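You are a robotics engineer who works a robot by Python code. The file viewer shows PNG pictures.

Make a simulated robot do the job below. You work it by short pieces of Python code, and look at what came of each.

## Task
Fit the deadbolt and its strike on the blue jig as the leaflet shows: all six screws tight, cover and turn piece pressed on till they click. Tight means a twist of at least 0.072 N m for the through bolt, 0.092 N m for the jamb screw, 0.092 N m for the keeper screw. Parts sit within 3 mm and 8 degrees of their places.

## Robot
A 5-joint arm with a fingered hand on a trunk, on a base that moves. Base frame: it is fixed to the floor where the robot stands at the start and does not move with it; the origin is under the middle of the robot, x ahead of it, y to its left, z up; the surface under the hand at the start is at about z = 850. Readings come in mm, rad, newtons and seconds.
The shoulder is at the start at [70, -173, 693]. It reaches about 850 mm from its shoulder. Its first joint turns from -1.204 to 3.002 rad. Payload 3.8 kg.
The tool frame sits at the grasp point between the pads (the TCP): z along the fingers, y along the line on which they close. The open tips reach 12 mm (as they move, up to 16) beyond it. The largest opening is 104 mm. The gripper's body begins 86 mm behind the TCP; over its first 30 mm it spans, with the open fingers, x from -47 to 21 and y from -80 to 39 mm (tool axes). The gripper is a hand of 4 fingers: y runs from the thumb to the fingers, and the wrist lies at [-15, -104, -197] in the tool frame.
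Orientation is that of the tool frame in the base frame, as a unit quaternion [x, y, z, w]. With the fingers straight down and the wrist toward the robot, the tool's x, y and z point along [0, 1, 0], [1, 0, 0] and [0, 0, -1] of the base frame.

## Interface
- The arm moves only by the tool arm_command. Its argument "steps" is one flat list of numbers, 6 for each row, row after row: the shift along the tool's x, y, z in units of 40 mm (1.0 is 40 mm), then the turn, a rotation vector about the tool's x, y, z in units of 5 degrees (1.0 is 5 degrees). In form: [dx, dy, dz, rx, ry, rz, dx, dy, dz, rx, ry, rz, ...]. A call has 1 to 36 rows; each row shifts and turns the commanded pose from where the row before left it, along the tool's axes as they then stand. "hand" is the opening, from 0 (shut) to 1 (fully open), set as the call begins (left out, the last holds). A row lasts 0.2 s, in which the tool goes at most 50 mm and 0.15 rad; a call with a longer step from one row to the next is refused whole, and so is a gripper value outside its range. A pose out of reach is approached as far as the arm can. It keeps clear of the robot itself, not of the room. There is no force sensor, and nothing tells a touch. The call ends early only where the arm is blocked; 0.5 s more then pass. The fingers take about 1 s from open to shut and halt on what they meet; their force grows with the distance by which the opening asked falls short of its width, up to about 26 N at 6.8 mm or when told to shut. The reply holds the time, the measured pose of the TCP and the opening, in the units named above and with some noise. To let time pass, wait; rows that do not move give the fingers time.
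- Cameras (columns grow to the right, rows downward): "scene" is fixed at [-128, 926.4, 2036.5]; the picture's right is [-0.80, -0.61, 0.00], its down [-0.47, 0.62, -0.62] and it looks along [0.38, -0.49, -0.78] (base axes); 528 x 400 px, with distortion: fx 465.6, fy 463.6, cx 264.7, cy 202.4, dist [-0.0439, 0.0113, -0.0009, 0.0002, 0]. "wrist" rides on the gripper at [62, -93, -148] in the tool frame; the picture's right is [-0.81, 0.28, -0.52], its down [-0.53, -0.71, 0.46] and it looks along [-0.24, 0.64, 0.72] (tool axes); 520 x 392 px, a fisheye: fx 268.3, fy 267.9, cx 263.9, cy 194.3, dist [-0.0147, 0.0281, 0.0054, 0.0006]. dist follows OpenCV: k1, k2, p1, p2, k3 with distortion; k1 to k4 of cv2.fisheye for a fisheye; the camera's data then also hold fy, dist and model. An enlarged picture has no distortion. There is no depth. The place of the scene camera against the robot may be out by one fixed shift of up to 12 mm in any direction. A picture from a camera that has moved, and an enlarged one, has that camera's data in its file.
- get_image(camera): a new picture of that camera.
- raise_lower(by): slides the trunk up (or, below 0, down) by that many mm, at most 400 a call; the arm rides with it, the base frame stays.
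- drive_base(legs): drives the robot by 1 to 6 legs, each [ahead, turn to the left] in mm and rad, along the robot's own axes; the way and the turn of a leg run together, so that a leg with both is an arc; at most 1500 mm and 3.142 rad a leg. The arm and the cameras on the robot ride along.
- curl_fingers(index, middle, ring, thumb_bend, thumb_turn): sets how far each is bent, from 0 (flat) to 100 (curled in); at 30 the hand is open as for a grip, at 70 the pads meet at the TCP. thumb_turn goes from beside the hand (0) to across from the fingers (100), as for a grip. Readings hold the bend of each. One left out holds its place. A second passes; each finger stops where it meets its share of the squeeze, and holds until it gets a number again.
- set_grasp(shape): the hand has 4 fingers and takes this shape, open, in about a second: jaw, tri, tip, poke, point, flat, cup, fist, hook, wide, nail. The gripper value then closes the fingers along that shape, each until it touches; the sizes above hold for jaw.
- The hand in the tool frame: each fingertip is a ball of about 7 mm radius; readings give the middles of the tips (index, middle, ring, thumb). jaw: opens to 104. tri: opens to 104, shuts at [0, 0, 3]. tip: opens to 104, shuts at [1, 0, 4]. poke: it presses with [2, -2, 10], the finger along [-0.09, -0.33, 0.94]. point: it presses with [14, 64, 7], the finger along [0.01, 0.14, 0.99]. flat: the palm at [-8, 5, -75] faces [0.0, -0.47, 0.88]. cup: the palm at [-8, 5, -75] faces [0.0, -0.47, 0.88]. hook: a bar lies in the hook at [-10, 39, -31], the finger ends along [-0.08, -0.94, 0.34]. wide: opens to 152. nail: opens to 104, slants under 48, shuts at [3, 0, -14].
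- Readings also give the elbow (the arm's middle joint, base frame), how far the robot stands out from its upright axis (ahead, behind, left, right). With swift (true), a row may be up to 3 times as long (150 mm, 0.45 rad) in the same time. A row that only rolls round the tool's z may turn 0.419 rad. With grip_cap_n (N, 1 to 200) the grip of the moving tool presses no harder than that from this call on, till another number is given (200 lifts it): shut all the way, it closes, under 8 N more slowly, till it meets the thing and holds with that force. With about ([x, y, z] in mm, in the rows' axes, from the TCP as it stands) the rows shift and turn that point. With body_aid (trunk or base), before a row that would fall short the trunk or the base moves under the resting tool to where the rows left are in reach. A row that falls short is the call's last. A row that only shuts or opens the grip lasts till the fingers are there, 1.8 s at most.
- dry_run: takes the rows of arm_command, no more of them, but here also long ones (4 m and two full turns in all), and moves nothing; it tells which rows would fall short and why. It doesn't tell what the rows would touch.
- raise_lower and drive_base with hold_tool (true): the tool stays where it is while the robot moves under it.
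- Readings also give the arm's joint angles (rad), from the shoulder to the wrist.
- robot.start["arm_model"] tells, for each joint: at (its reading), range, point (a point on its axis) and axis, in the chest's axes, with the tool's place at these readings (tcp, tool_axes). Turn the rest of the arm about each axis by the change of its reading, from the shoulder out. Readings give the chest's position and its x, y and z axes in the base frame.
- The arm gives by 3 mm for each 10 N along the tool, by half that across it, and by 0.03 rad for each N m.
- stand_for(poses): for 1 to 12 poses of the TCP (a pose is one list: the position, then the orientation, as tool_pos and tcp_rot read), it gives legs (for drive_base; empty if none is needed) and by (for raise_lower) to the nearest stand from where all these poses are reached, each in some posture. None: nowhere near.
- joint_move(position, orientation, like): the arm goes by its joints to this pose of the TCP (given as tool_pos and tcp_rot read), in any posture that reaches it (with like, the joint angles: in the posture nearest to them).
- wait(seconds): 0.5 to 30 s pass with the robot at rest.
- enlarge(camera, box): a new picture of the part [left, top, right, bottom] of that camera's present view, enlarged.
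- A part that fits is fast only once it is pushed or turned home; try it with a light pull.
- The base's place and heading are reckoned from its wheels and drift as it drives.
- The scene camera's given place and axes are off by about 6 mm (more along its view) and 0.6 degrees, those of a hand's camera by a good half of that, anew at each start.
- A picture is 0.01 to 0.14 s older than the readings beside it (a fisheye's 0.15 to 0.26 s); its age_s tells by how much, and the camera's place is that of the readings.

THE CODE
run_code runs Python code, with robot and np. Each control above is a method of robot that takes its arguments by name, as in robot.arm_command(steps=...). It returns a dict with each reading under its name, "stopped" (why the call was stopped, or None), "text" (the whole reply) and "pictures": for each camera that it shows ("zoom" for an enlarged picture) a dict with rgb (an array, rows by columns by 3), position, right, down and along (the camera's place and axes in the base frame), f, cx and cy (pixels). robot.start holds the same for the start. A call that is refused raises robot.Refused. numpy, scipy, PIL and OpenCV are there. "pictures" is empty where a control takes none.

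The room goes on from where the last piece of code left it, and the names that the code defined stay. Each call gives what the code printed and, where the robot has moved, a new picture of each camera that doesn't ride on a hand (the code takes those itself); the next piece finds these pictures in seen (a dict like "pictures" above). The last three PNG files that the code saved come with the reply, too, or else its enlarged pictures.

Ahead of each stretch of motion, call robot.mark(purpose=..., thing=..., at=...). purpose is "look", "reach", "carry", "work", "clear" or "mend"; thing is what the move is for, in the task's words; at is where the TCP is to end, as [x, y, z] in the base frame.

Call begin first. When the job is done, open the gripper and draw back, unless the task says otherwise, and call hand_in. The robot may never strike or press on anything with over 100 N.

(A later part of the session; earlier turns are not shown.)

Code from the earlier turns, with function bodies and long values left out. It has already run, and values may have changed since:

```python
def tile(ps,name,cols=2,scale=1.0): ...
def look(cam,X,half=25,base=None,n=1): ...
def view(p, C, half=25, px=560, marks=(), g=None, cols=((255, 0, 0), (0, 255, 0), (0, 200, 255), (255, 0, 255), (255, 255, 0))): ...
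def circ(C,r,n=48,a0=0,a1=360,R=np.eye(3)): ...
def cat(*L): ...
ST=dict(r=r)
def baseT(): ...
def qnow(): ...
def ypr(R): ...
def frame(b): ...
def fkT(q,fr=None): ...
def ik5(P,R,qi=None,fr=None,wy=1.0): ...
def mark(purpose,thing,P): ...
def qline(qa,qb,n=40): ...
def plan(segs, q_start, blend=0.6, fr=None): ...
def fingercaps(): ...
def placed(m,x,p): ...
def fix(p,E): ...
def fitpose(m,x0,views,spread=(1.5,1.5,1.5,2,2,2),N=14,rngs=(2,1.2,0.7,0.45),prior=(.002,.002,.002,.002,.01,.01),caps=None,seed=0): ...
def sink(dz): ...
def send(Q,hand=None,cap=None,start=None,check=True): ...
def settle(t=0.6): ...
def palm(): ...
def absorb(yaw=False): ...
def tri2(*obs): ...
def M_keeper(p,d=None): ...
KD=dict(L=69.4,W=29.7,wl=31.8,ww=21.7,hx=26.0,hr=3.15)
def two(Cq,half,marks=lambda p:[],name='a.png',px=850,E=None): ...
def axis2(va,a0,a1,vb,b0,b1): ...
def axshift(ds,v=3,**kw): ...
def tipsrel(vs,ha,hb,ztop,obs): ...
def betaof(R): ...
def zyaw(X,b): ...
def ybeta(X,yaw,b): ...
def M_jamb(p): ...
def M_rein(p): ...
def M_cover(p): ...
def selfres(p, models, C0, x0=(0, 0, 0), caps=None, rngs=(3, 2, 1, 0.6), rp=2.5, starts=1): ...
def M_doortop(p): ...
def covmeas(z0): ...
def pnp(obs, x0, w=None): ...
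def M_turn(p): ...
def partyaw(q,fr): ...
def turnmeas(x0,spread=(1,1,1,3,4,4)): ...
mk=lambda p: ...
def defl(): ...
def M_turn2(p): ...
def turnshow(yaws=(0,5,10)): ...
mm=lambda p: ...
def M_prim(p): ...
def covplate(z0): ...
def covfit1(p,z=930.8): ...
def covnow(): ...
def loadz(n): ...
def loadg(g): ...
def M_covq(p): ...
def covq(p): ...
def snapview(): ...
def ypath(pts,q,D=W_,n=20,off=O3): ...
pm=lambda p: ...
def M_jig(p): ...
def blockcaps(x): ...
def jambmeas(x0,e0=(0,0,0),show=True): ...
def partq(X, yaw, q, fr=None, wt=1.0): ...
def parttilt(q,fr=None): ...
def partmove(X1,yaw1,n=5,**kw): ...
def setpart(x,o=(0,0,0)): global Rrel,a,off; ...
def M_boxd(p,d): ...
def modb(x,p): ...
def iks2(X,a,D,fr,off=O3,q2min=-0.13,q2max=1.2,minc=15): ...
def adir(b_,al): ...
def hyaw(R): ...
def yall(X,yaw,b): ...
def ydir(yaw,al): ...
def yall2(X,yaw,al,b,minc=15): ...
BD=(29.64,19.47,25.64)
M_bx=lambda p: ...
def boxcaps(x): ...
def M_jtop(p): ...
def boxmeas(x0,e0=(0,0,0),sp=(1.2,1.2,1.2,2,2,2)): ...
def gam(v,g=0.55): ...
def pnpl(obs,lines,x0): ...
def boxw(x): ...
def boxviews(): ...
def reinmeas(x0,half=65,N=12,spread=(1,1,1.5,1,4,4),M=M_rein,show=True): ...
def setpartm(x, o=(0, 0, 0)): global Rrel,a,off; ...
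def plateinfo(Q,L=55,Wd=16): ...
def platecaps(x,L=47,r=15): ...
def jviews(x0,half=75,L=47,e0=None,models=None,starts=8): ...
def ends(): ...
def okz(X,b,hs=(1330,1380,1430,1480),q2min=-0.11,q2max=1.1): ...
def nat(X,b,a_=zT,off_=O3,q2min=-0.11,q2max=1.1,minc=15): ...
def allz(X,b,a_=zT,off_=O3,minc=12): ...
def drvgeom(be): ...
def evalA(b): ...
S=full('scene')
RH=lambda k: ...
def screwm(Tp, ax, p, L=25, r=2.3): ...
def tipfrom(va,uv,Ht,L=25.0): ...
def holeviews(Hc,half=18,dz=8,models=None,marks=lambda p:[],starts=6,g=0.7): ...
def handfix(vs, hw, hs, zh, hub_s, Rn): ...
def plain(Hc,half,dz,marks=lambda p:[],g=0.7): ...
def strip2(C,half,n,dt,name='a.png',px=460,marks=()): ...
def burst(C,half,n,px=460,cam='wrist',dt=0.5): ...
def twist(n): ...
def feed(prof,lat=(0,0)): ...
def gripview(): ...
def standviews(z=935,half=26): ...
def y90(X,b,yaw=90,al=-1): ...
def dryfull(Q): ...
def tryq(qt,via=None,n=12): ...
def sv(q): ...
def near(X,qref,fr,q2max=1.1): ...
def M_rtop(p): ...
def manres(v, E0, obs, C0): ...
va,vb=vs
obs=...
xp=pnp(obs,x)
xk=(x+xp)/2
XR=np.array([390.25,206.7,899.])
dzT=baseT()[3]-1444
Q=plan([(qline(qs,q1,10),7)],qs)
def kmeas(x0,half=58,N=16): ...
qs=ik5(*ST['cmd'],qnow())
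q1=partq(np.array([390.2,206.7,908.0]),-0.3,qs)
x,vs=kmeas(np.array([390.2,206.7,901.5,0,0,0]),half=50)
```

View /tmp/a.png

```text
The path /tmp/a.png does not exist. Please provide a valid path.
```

```python
import inspect
import linecache
import os; print(os.getcwd()); print(x, ST['E']); defl()
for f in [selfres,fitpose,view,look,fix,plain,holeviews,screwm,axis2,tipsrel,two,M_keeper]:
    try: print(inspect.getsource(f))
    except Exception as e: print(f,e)
x,vs=kmeas(x,half=50)
```

```text
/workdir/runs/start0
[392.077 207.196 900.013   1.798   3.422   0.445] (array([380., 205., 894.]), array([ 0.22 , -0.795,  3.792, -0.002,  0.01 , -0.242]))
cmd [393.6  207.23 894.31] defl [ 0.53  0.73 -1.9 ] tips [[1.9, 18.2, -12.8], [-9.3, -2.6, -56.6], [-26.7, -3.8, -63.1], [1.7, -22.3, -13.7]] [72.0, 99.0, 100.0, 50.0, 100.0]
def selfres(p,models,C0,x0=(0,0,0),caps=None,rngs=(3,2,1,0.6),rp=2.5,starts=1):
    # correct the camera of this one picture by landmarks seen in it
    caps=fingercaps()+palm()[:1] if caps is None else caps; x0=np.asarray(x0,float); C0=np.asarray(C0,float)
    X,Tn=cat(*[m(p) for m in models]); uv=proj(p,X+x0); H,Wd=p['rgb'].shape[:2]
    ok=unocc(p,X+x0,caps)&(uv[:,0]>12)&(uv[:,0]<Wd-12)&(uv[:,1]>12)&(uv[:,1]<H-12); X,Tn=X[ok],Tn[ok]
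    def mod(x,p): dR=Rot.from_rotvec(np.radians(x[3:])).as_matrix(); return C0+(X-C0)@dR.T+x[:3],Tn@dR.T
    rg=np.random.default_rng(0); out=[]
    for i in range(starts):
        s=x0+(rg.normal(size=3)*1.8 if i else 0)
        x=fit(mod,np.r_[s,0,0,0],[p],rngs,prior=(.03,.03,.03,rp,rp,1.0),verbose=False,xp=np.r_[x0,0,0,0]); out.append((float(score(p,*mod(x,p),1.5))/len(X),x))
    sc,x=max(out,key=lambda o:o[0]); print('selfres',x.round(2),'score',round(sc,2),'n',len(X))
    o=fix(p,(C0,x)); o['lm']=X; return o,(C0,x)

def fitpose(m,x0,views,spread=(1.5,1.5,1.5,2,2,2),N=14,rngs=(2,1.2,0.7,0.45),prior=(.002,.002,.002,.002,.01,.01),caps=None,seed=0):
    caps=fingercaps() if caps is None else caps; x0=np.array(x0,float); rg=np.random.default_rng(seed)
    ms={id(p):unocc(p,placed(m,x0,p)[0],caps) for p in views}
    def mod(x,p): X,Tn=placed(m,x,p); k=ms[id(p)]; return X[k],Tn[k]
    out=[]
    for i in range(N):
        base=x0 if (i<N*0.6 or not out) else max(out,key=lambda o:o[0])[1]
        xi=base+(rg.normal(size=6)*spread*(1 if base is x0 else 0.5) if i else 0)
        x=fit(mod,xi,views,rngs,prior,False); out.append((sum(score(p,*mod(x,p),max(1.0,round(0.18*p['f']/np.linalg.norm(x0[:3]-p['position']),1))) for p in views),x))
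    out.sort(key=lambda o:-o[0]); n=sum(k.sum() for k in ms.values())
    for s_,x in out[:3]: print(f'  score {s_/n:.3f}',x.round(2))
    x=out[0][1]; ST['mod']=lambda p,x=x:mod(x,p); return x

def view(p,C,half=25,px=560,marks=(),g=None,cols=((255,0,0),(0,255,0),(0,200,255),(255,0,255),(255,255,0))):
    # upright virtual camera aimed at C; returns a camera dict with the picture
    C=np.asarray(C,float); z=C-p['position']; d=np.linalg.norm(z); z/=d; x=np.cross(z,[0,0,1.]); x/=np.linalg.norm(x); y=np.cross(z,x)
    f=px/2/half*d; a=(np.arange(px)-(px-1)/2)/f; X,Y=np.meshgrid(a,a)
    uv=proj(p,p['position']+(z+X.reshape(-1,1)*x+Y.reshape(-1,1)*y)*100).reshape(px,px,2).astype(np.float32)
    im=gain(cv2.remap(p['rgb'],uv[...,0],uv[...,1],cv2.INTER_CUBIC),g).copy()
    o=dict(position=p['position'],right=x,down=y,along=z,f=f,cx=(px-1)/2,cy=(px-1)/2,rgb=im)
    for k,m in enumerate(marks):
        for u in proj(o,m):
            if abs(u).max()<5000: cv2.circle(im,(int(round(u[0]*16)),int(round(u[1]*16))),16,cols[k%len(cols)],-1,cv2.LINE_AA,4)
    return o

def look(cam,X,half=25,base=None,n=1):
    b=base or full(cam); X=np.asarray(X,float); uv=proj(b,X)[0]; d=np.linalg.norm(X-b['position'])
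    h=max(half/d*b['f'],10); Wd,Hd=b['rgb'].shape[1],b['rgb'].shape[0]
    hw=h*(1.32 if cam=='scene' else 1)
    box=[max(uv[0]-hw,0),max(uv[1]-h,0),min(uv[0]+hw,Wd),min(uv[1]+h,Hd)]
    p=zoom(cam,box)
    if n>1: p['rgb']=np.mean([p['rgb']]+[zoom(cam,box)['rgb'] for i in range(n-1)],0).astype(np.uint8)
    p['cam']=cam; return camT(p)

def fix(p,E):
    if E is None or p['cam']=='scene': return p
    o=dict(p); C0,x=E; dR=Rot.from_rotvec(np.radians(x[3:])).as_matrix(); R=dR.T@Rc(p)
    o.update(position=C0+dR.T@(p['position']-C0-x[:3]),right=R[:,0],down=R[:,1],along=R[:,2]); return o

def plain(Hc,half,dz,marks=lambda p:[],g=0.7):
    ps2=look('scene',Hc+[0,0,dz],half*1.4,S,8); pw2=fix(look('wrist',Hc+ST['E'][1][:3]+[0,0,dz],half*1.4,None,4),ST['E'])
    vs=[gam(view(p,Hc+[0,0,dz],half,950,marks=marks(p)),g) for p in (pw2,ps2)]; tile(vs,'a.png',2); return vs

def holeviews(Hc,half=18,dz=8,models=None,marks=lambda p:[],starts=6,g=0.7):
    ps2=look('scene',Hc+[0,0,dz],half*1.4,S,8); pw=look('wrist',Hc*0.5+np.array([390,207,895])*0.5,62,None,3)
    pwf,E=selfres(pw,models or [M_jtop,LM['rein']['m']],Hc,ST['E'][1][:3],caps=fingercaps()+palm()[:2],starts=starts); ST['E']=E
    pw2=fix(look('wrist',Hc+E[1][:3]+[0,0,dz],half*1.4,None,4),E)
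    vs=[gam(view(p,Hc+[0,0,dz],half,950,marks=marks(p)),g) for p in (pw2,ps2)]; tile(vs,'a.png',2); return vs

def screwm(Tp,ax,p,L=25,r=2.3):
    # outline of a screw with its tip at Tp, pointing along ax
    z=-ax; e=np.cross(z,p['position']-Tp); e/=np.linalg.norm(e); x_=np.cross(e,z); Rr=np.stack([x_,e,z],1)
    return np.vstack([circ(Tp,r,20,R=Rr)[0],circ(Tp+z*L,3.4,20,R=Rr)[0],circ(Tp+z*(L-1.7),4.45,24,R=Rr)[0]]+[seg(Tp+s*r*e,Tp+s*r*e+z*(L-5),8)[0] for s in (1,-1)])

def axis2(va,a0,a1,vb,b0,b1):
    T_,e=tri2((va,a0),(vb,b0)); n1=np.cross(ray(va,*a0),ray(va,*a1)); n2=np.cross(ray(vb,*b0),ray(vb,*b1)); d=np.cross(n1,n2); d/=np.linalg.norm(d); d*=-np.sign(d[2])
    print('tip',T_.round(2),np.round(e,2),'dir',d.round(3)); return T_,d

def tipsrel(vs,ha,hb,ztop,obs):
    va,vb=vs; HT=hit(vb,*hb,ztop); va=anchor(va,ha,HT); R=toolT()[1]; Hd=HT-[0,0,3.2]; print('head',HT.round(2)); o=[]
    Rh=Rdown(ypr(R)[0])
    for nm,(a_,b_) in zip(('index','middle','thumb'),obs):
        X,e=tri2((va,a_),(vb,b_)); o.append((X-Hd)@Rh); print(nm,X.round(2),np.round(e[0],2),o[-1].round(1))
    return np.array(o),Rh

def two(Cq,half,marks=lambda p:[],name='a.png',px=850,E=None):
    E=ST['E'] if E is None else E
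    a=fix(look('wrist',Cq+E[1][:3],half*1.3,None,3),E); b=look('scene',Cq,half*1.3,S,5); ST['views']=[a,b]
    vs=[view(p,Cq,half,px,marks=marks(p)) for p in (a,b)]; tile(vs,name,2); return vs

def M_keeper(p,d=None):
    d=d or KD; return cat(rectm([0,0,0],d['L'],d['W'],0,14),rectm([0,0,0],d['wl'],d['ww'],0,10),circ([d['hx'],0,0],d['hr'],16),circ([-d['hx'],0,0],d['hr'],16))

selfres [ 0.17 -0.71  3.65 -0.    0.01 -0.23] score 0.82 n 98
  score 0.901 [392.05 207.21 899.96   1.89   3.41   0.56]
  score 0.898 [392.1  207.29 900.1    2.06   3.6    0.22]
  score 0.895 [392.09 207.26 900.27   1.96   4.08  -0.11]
at 1088 s; pictures: a.png
```

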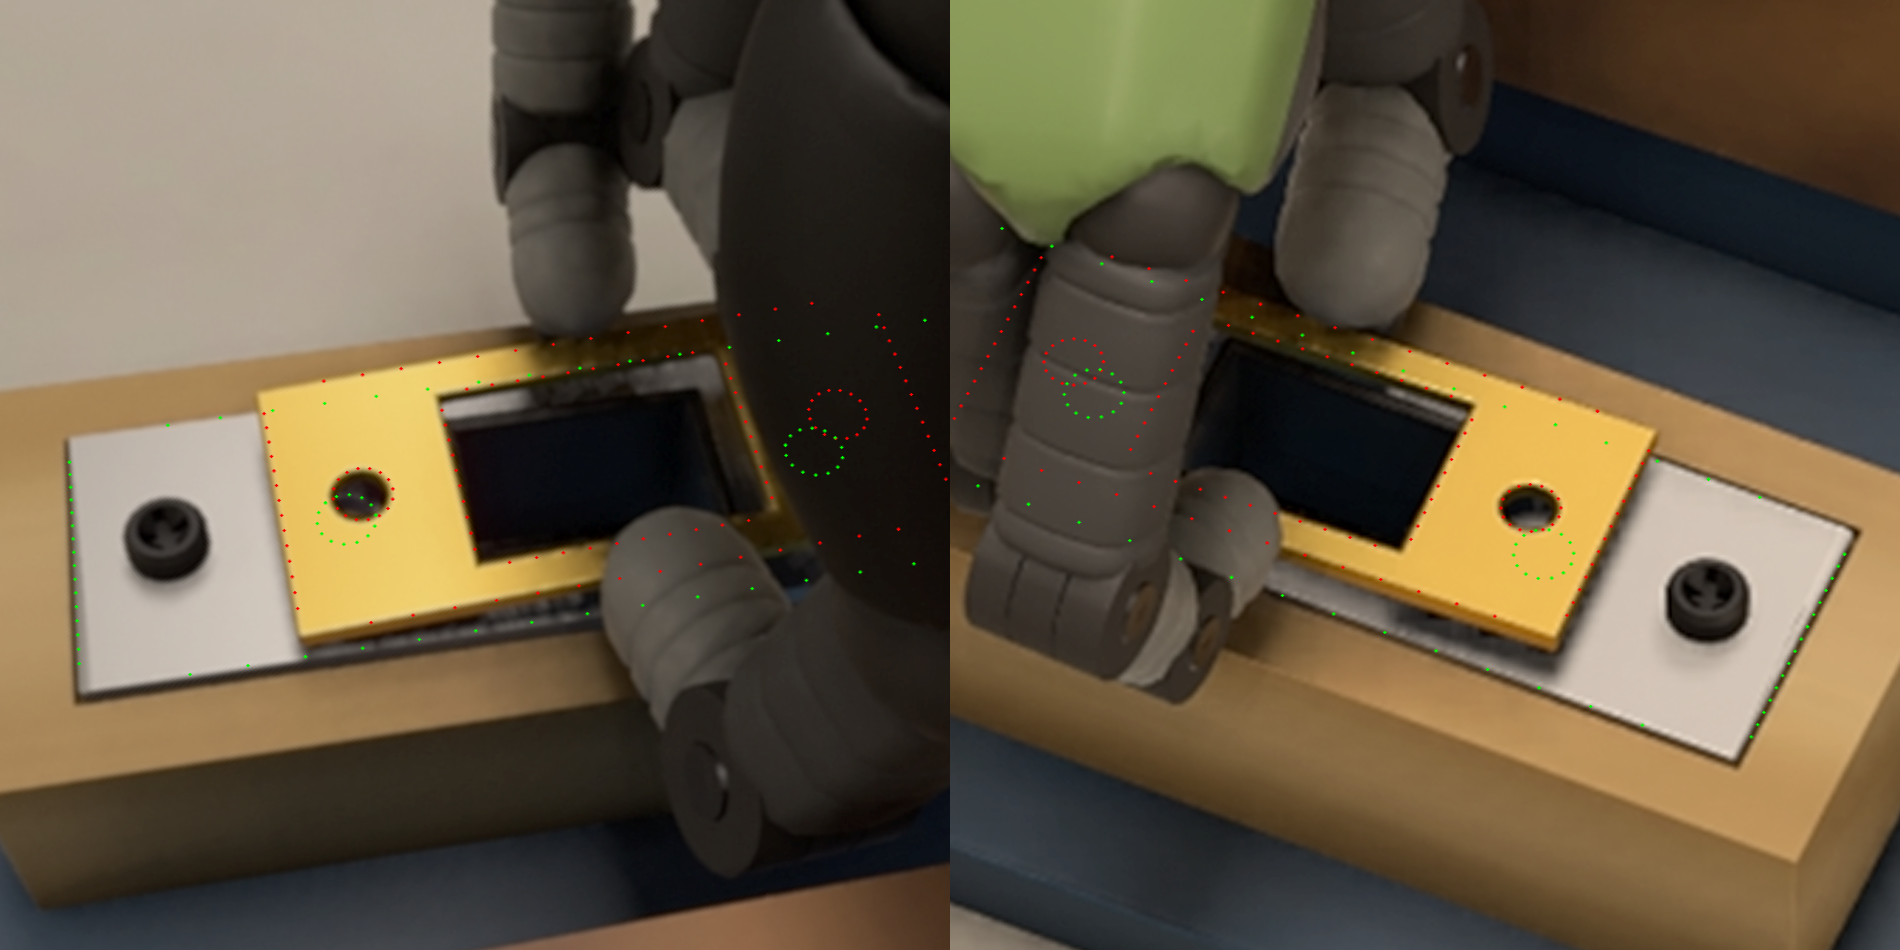

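```python
print(KD)
mark('carry','keeper',[391.9,206.8,891])
setpart(x); qs=ik5(*ST['cmd'],qnow()); q1=partq(np.array([390.45,206.75,900.2]),0.3,qs); print(parttilt(q1),q1.round(3),qs.round(3),fkT(q1)[0].round(2),ypr(fkT(q1)[1]).round(2))
send(np.array([qs+(q1-qs)*t for t in (0.3,0.7,1.0)])); settle(0.6); defl()
x,vs=kmeas(np.array([390.4,206.7,900.0,0.3,3,0]),half=50)
```

```text
{'L': 69.4, 'W': 29.7, 'wl': 31.8, 'ww': 21.7, 'hx': 26.0, 'hr': 3.15}
[0.18 0.13] [-1.023  1.077  1.42   0.345  1.137] [-0.992  1.043  1.361  0.442  1.082] [392.03 206.37 894.58] [ 90.58 -10.15  -0.45]
t 1089.1 tool [391.39 206.46 892.82] ypr [ 90.73 -10.02  -0.57] gap 23.3 base [ -91.53   61.18   87.78 1447.02]
cmd [392.03 206.37 894.58] defl [-0.62  0.19 -1.76] tips [[2.7, 19.2, -13.5], [-9.3, -2.6, -56.6], [-26.7, -3.8, -63.1], [1.7, -22.3, -13.7]] [72.0, 99.0, 100.0, 50.0, 100.0]
selfres [ 0.69 -3.06  5.28 -0.01 -0.   -0.06] score 0.75 n 97
  score 0.780 [389.   206.59 900.14   0.28  -1.56  -2.41]
  score 0.773 [389.07 206.24 899.65  -0.39  -1.33  -1.25]
  score 0.766 [389.04 206.82 900.6    0.88  -2.04  -3.32]
at 1090 s; pictures: scene, a.png
```

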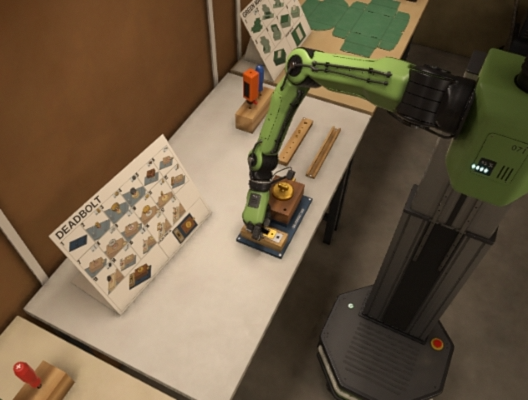

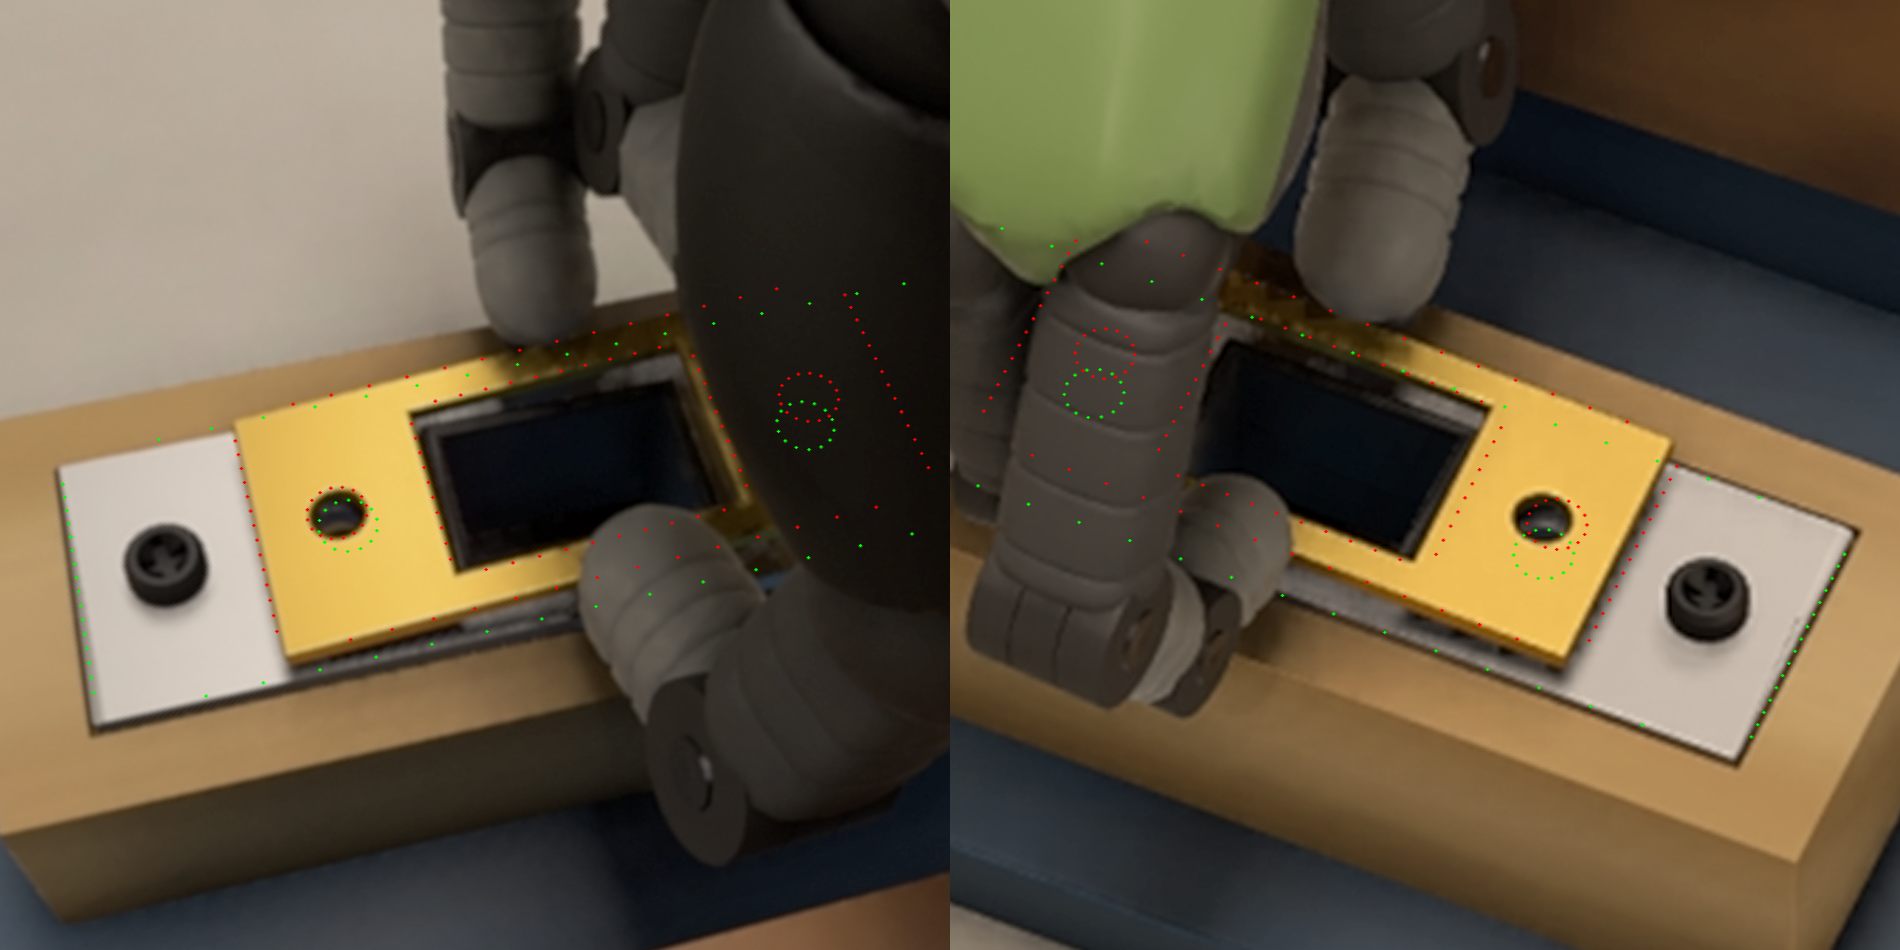

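```python
def M_heads(p): return cat(circ([345.34,206.57,899.2],3.4,16),circ([435.19,206.63,899.2],3.4,16))
va,vb=vs; C0=np.array([380,205,894.])
e=manres(va,ST['E'],[((335.05,223.25,894.2),(58,468)),((335.05,191.55,894.2),(95,729)),((345.34,206.57,899.2),(163,552))],C0)
def kmeas(x0,half=50,N=16,e0=None,starts=1):
    ps=look('scene',[388,206.8,900],half*1.25,S,8); pw=look('wrist',[380,203,898],half*1.75,None,4)
    pwf,E=selfres(pw,[M_jtop,M_rtop],[380,205,894],ST['E'][1][:3] if e0 is None else e0,caps=fingercaps()+palm()[:2]+platecaps(x0,28),starts=starts,rngs=(1.5,1,0.6)); ST['E']=E
    x=fitpose(M_keeper,x0,[pwf,ps],N=N,spread=(1.0,1.0,1.0,1,1.5,1.5),caps=fingercaps()+palm()[:2])
    vs=[view(p,[374,206.8,900],half+6,950,marks=[placed(M_keeper,x,p)[0],M_rtop(p)[0],M_jtop(p)[0]]) for p in (pwf,ps)]; tile(vs,'a.png',2); return x,vs
x,vs=kmeas(np.array([390.4,206.9,900.0,0.3,2,0]),e0=e[:3])
```

```text
manres [-0.2  -1.23  0.73  0.01] 0.49
selfres [ 0.3  -2.34  3.11 -0.    0.    0.02] score 0.78 n 95
  score 0.831 [390.55 206.91 900.95   0.59  -1.03  -3.38]
  score 0.830 [390.56 206.95 900.91   0.69  -1.06  -3.21]
  score 0.826 [390.57 206.97 900.93   0.71  -1.07  -3.26]
at 1090 s; pictures: a.png
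```

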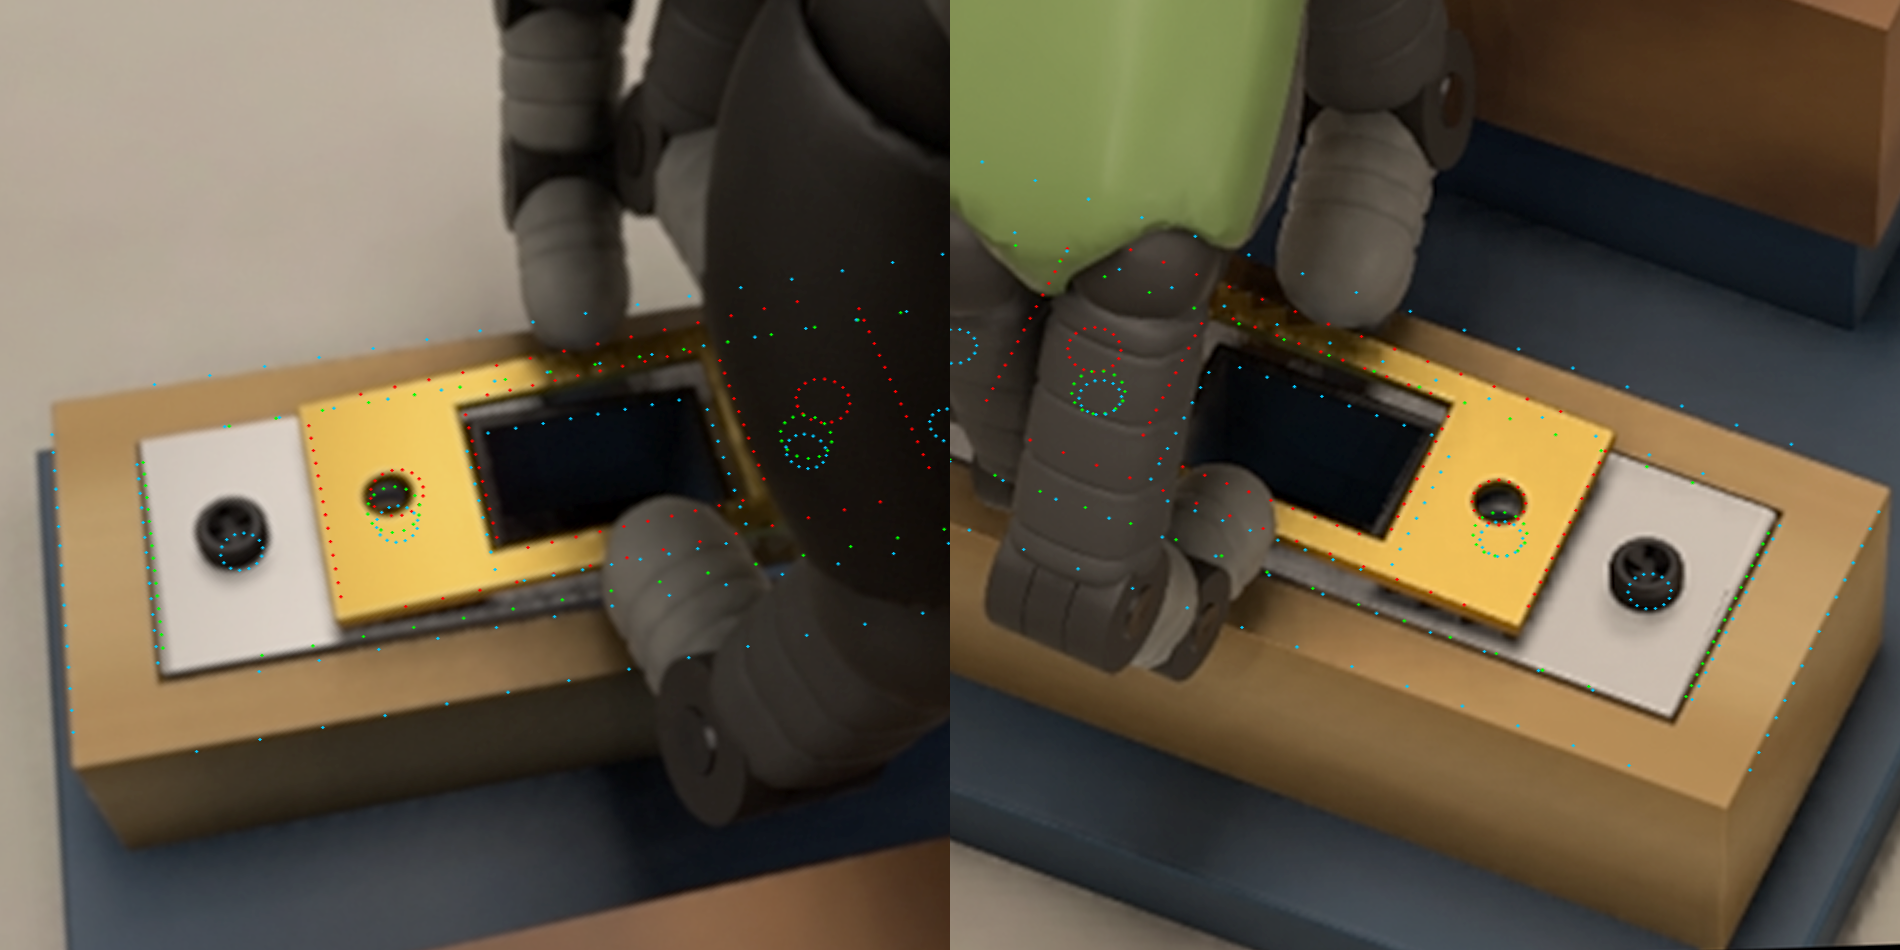

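```python
sink(4.0); settle(0.6); defl()
x,vs=kmeas(np.array([390.3,206.9,896.5,0.3,0,0]),e0=[0.2,-2,3.5])
```

```text
t 1090.3 tool [391.12 206.11 890.52] ypr [ 90.86 -10.26  -0.67] gap 24.5 base [ -92.98   61.57   87.78 1443.12]
cmd [392.03 206.37 890.58] defl [-0.68 -0.11 -0.16] tips [[2.9, 19.4, -13.5], [-9.3, -2.6, -56.6], [-26.7, -3.8, -63.1], [2.1, -21.9, -15.4]] [72.0, 99.0, 100.0, 50.0, 100.0]
selfres [-0.22 -0.97  1.82  0.    0.01 -0.11] score 0.78 n 106
  score 0.827 [388.95 207.06 898.46  -0.11   0.54  -2.69]
  score 0.819 [388.9  207.09 898.39   0.32   0.83  -2.36]
  score 0.817 [388.83 207.1  898.13   0.08   0.22  -1.38]
at 1091 s; pictures: scene, a.png
```

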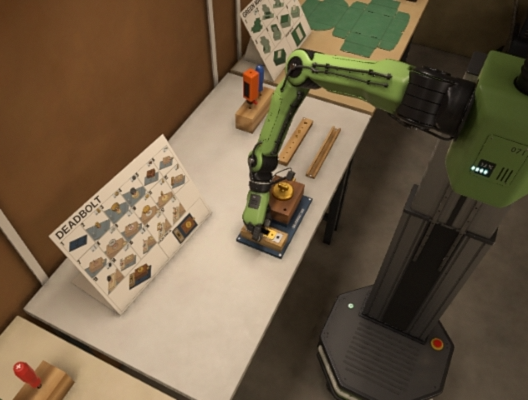

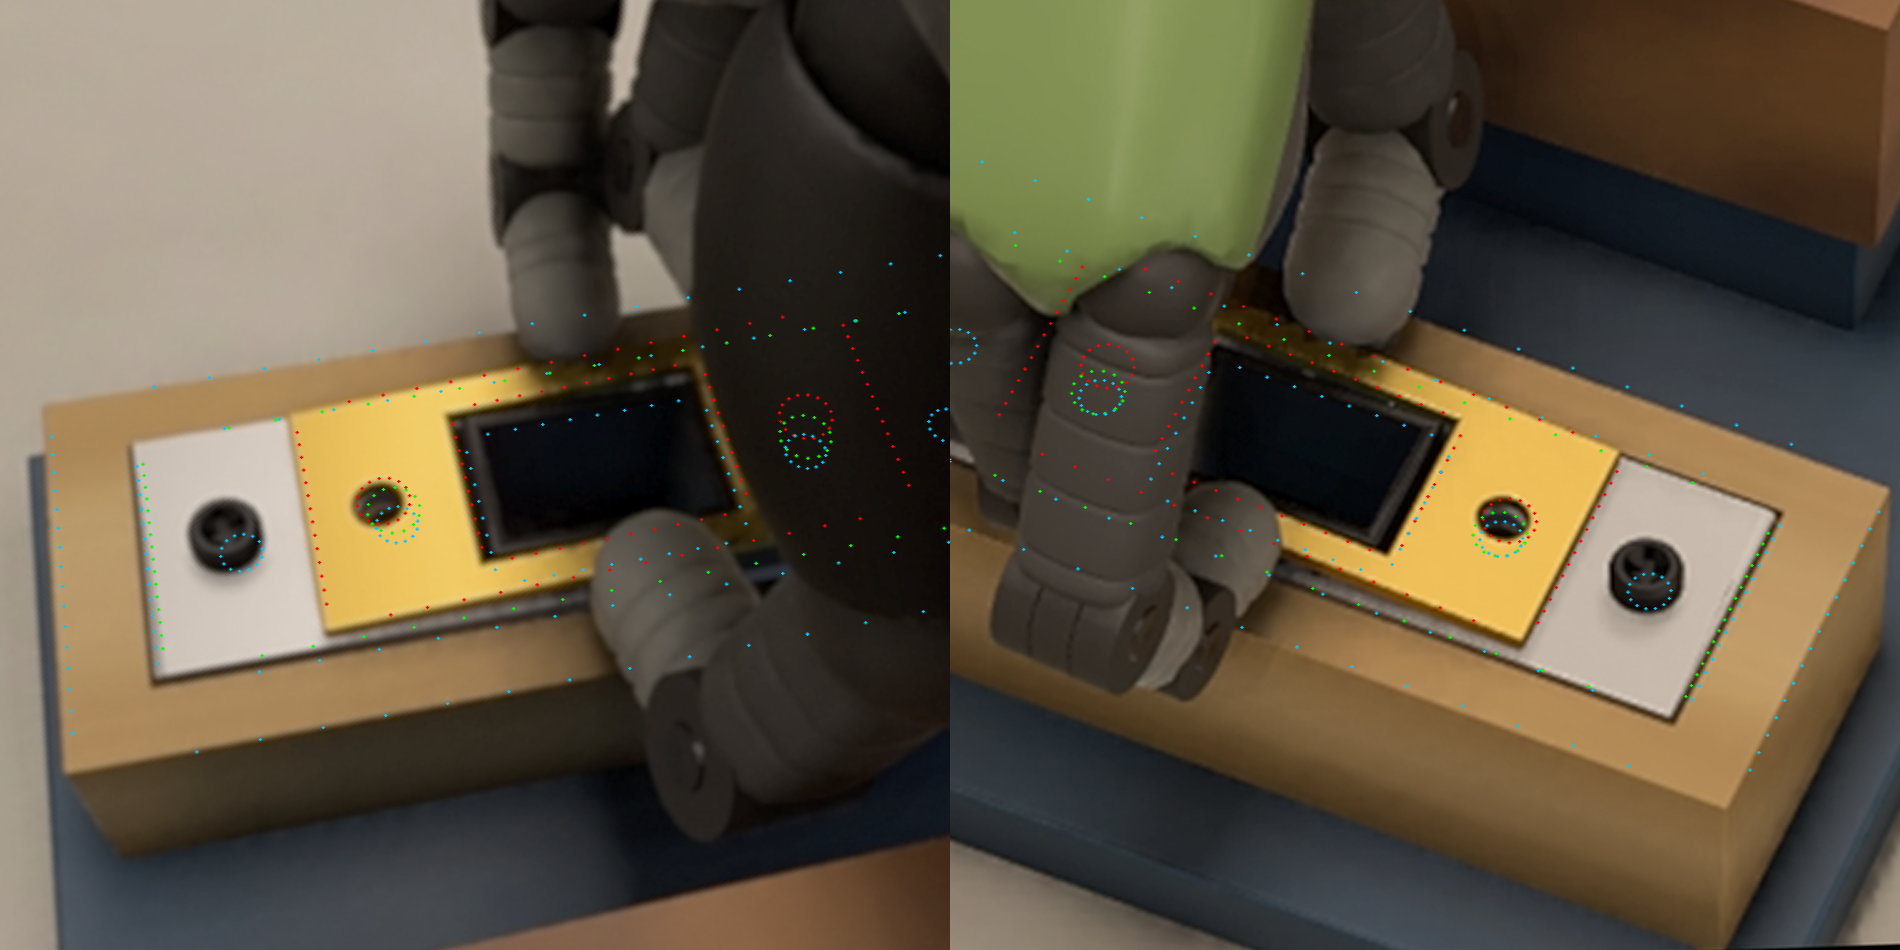

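```python
va,vb=vs
e=manres(va,ST['E'],[((335.05,223.25,894.2),(133,444)),((335.05,191.55,894.2),(156,678)),((345.34,206.57,899.2),(225,524)),((324.3,231.6,893.5),(43,408)),((324.3,181.8,893.5),(64,771))],C0)
Em=(C0,np.r_[e[:3],0,0,e[3]])
ps=look('scene',[365,206.8,897],50,S,10); pw=fix(look('wrist',[365,206,899],55,None,6),Em)
vs=[gam(view(p,[360,206.8,897],30,950,marks=[]),0.7) for p in (pw,ps)]; tile(vs,'a.png',2)
for p in vs: d=p['position']-[364,206.7,896]; print((d/d[2]).round(2))
```

```text
manres [-1.5  -0.34  0.29 -0.44] 0.47
[-0.04 -0.58  1.  ]
[-0.27  0.64  1.  ]
at 1091 s; pictures: a.png
```

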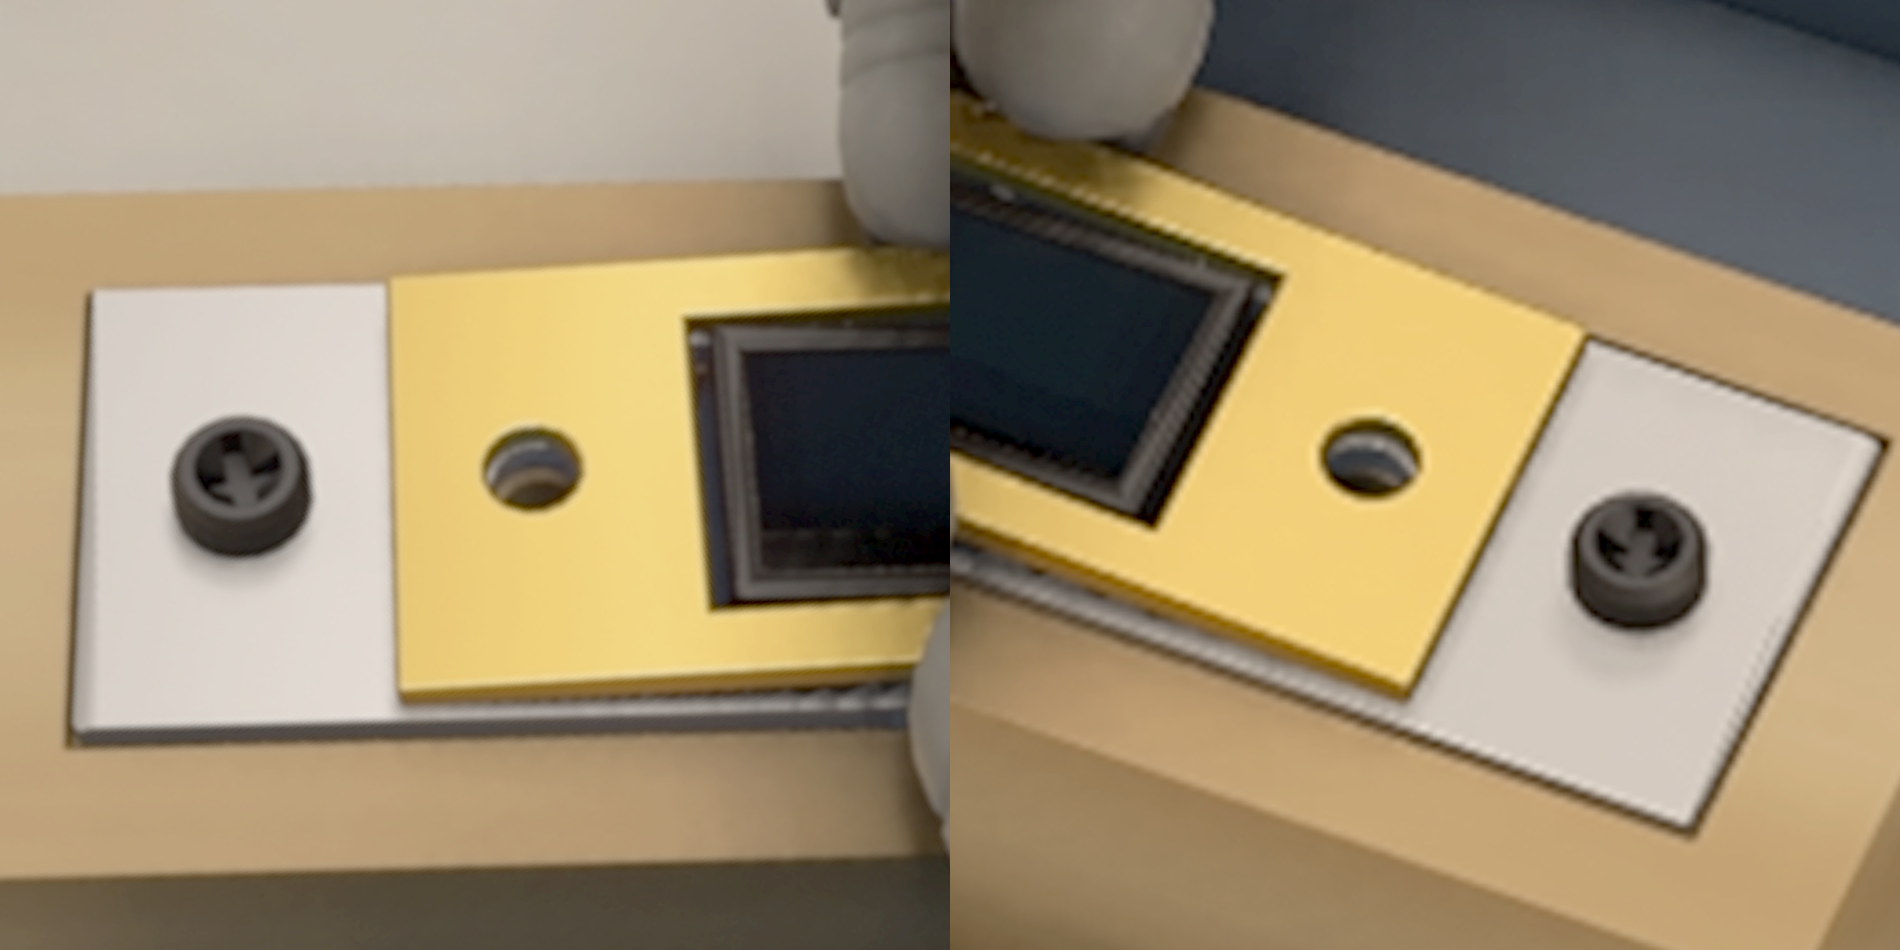

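```python
va,vb=vs
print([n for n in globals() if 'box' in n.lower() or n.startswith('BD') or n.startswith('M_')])
pts={'rein +w':((91,291),(1694-950,822)),'rein -w':((75,731),(1884-950,441)),'head':((236,470),(1638-950,541)),
 'k +w':((391,279),(1407-950,687)),'k -w':((400,691),(1585-950,331)),'hole':((532,468),(1372-950,458)),'win +w':((683,319),(1154-950,529)),'win -w':((711,610),(1286-950,275)),
 'box +w':((711,327),(1136-950,512)),'box -w':((738,599),(1256-950,284))}
for k,(a_,b_) in pts.items():
    X,e_=tri2((va,a_),(vb,b_)); print(k,X.round(2),np.round(e_,2))
ps=look('scene',[392,206.8,897],40,S,10); pw=fix(look('wrist',[392,206,899],40,None,6),Em)
vs2=[gam(view(p,[392,206.8,897],26,950,marks=[]),0.5) for p in (pw,ps)]; tile(vs2,'a.png',2)
```

```text
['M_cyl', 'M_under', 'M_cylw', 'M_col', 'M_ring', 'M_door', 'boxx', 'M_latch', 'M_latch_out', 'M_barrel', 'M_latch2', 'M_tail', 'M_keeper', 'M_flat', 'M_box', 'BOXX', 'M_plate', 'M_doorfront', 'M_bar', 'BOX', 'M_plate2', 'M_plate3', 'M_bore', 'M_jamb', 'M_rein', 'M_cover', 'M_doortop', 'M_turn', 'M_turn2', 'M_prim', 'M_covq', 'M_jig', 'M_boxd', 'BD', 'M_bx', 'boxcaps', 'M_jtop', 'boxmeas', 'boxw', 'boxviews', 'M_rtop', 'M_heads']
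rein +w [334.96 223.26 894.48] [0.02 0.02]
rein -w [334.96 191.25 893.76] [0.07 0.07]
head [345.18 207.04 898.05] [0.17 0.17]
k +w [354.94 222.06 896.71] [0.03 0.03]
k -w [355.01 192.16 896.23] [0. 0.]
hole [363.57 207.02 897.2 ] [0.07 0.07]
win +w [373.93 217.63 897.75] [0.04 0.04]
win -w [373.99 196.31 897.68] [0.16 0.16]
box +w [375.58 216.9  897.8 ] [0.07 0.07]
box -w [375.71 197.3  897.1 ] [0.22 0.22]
at 1091 s; pictures: a.png
```

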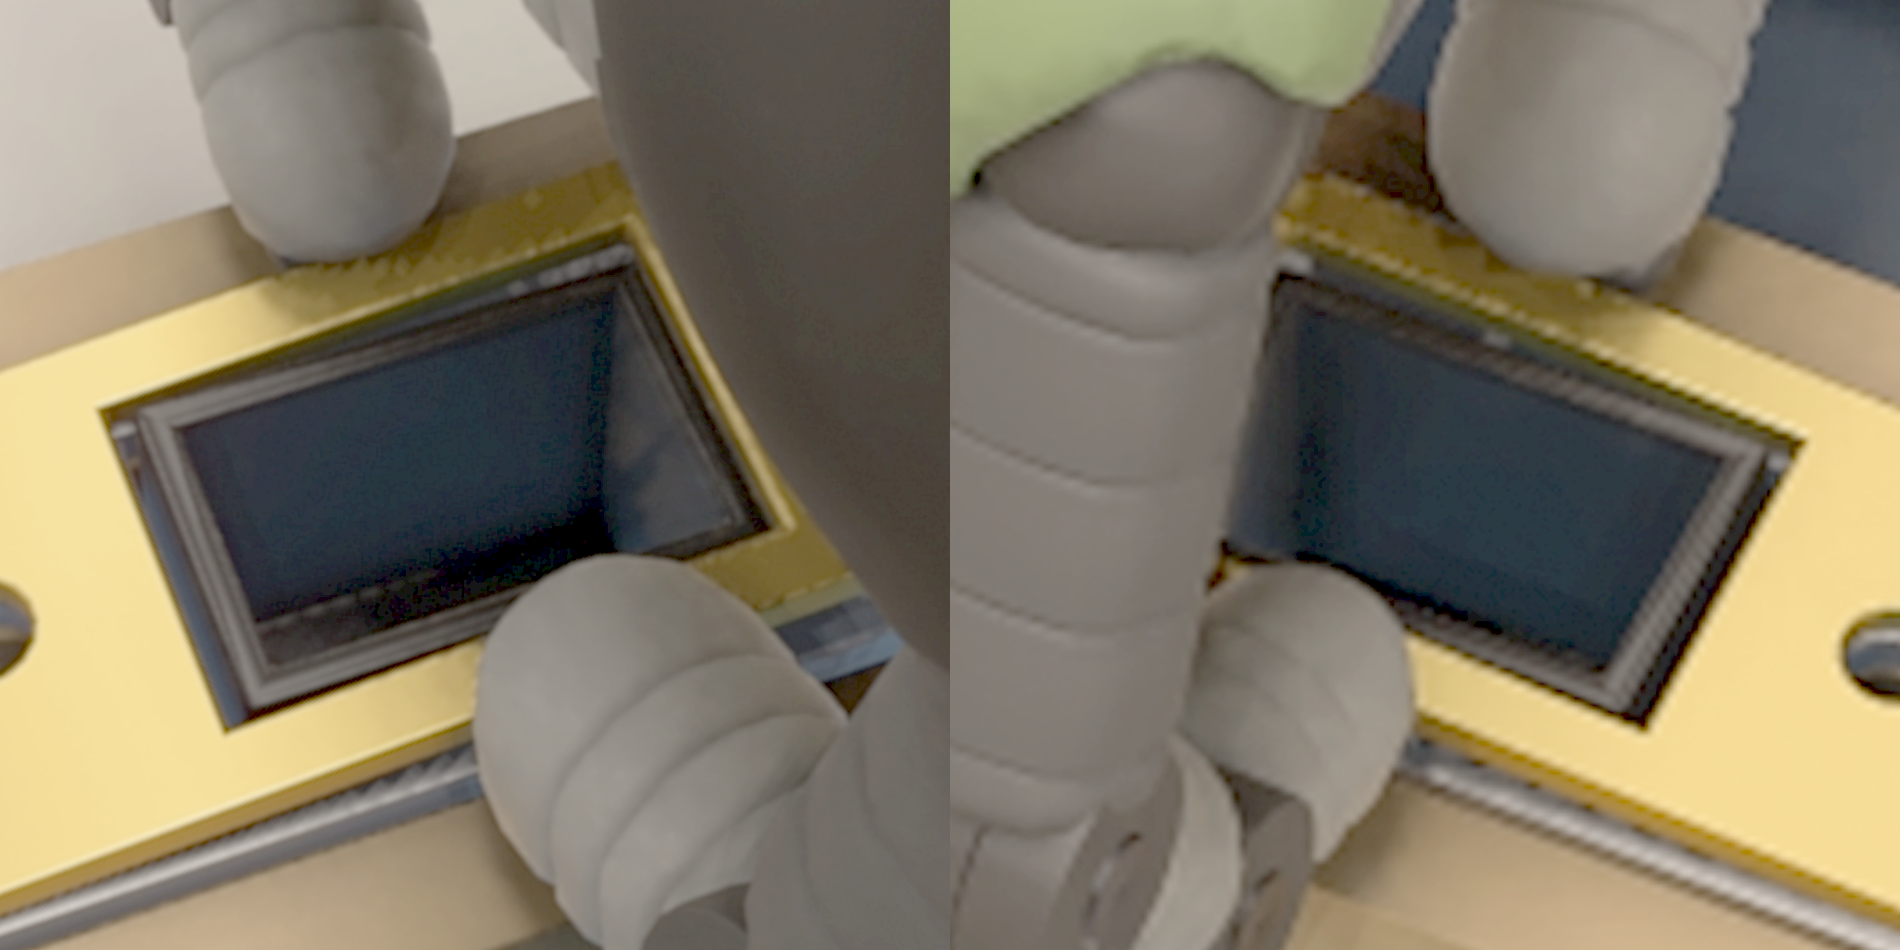

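```python
print(BD)
axshift([[0.7,-0.1,0.0]],v=0.35); settle(0.6); defl()
def kclose(Em):
    ps=look('scene',[372,206.8,897],60,S,10); pw=fix(look('wrist',[372,206,899],66,None,6),Em)
    vs=[gam(view(p,[370,206.8,897],42,950,marks=[]),0.7) for p in (pw,ps)]; tile(vs,'a.png',2); return vs
vs=kclose(Em)
```

```text
(29.64, 19.47, 25.64)
t 1091.6 tool [391.57 206.33 890.62] ypr [ 90.97 -10.48  -0.55] gap 24.1 base [ -91.51   60.77   87.78 1442.92]
cmd [392.73 206.28 890.58] defl [-1.2  -0.15  0.04] tips [[2.9, 19.4, -13.5], [-9.3, -2.6, -56.6], [-26.7, -3.8, -63.1], [2.3, -22.5, -14.4]] [72.0, 99.0, 100.0, 50.0, 100.0]
at 1092 s; pictures: scene, a.png
```

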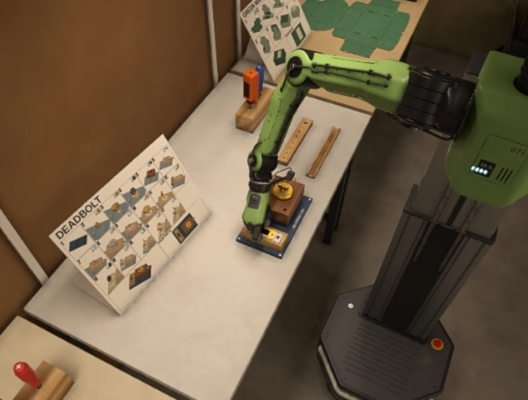

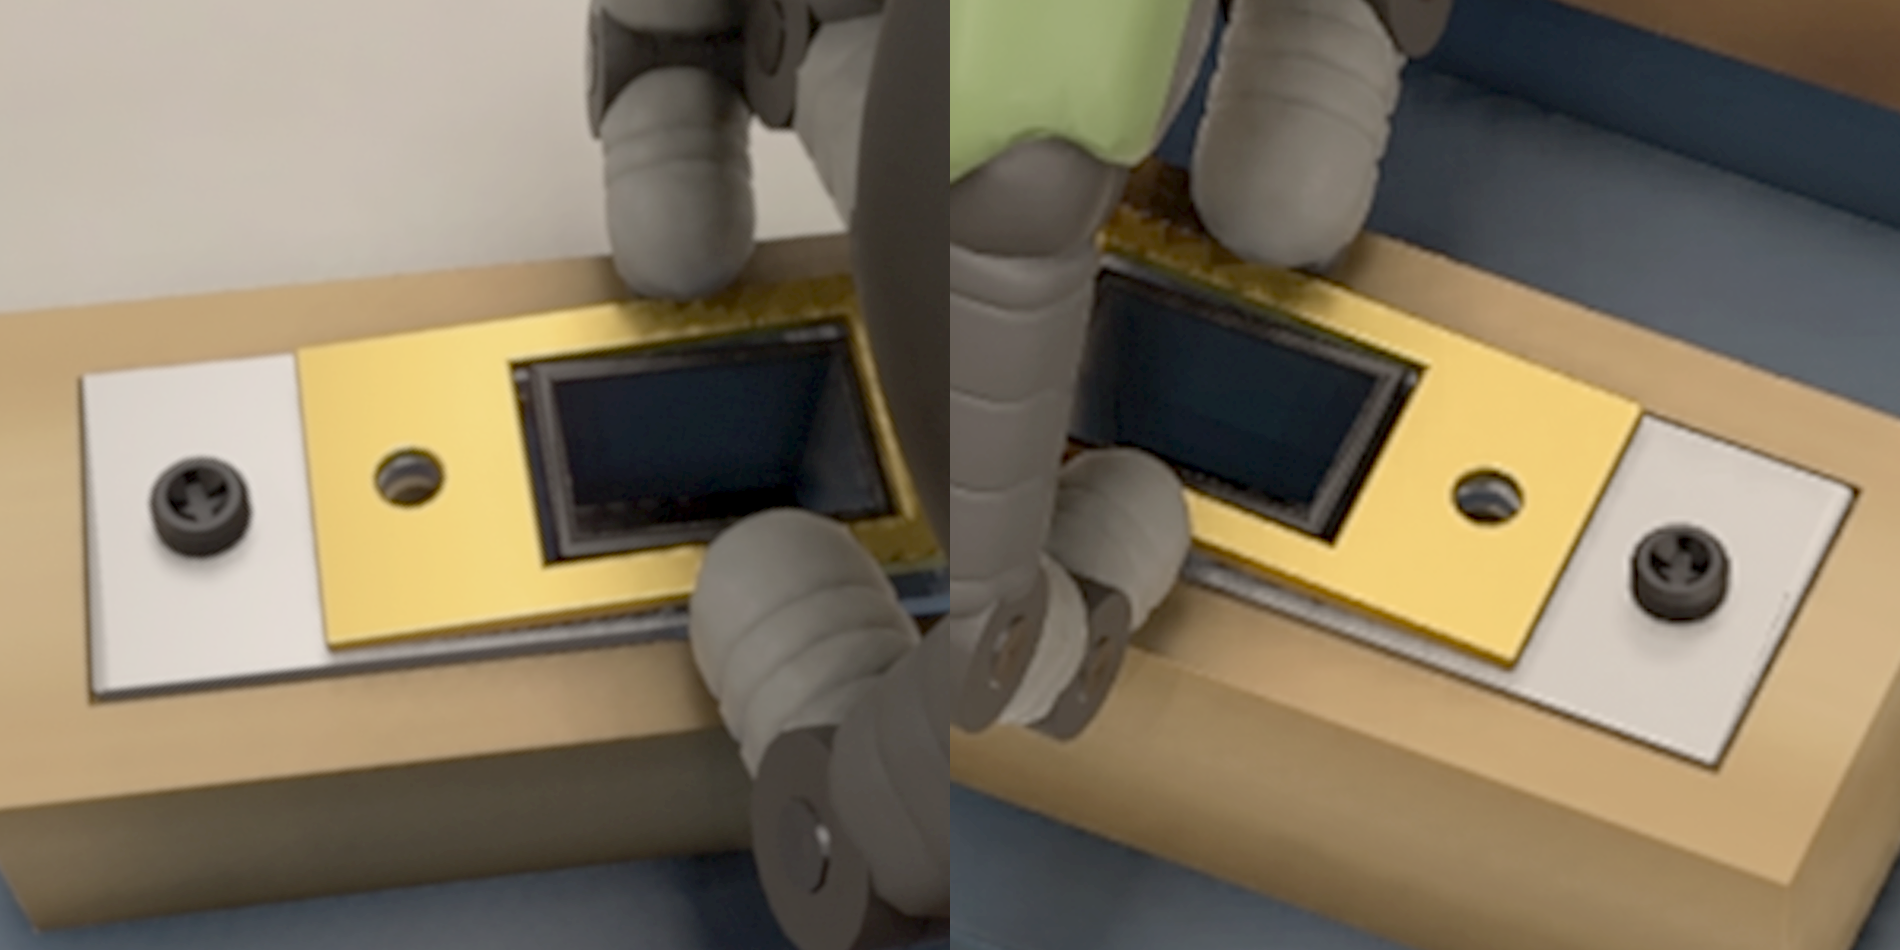

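```python
axshift([[0.1,0,1.4]],v=0.7); settle(0.6); defl()
vs=kclose(Em)
```

```text
t 1093.3 tool [392.94 207.58 890.12] ypr [ 92.02 -10.13  -0.67] gap 23.4 base [ -91.94   61.67   87.78 1442.82]
cmd [392.84 206.31 891.98] defl [ 0.5   1.2  -1.36] tips [[2.9, 18.0, -13.6], [-9.3, -2.6, -56.6], [-26.7, -3.8, -63.1], [1.7, -20.9, -13.2]] [72.0, 99.0, 100.0, 50.0, 100.0]
at 1094 s; pictures: scene, a.png
```

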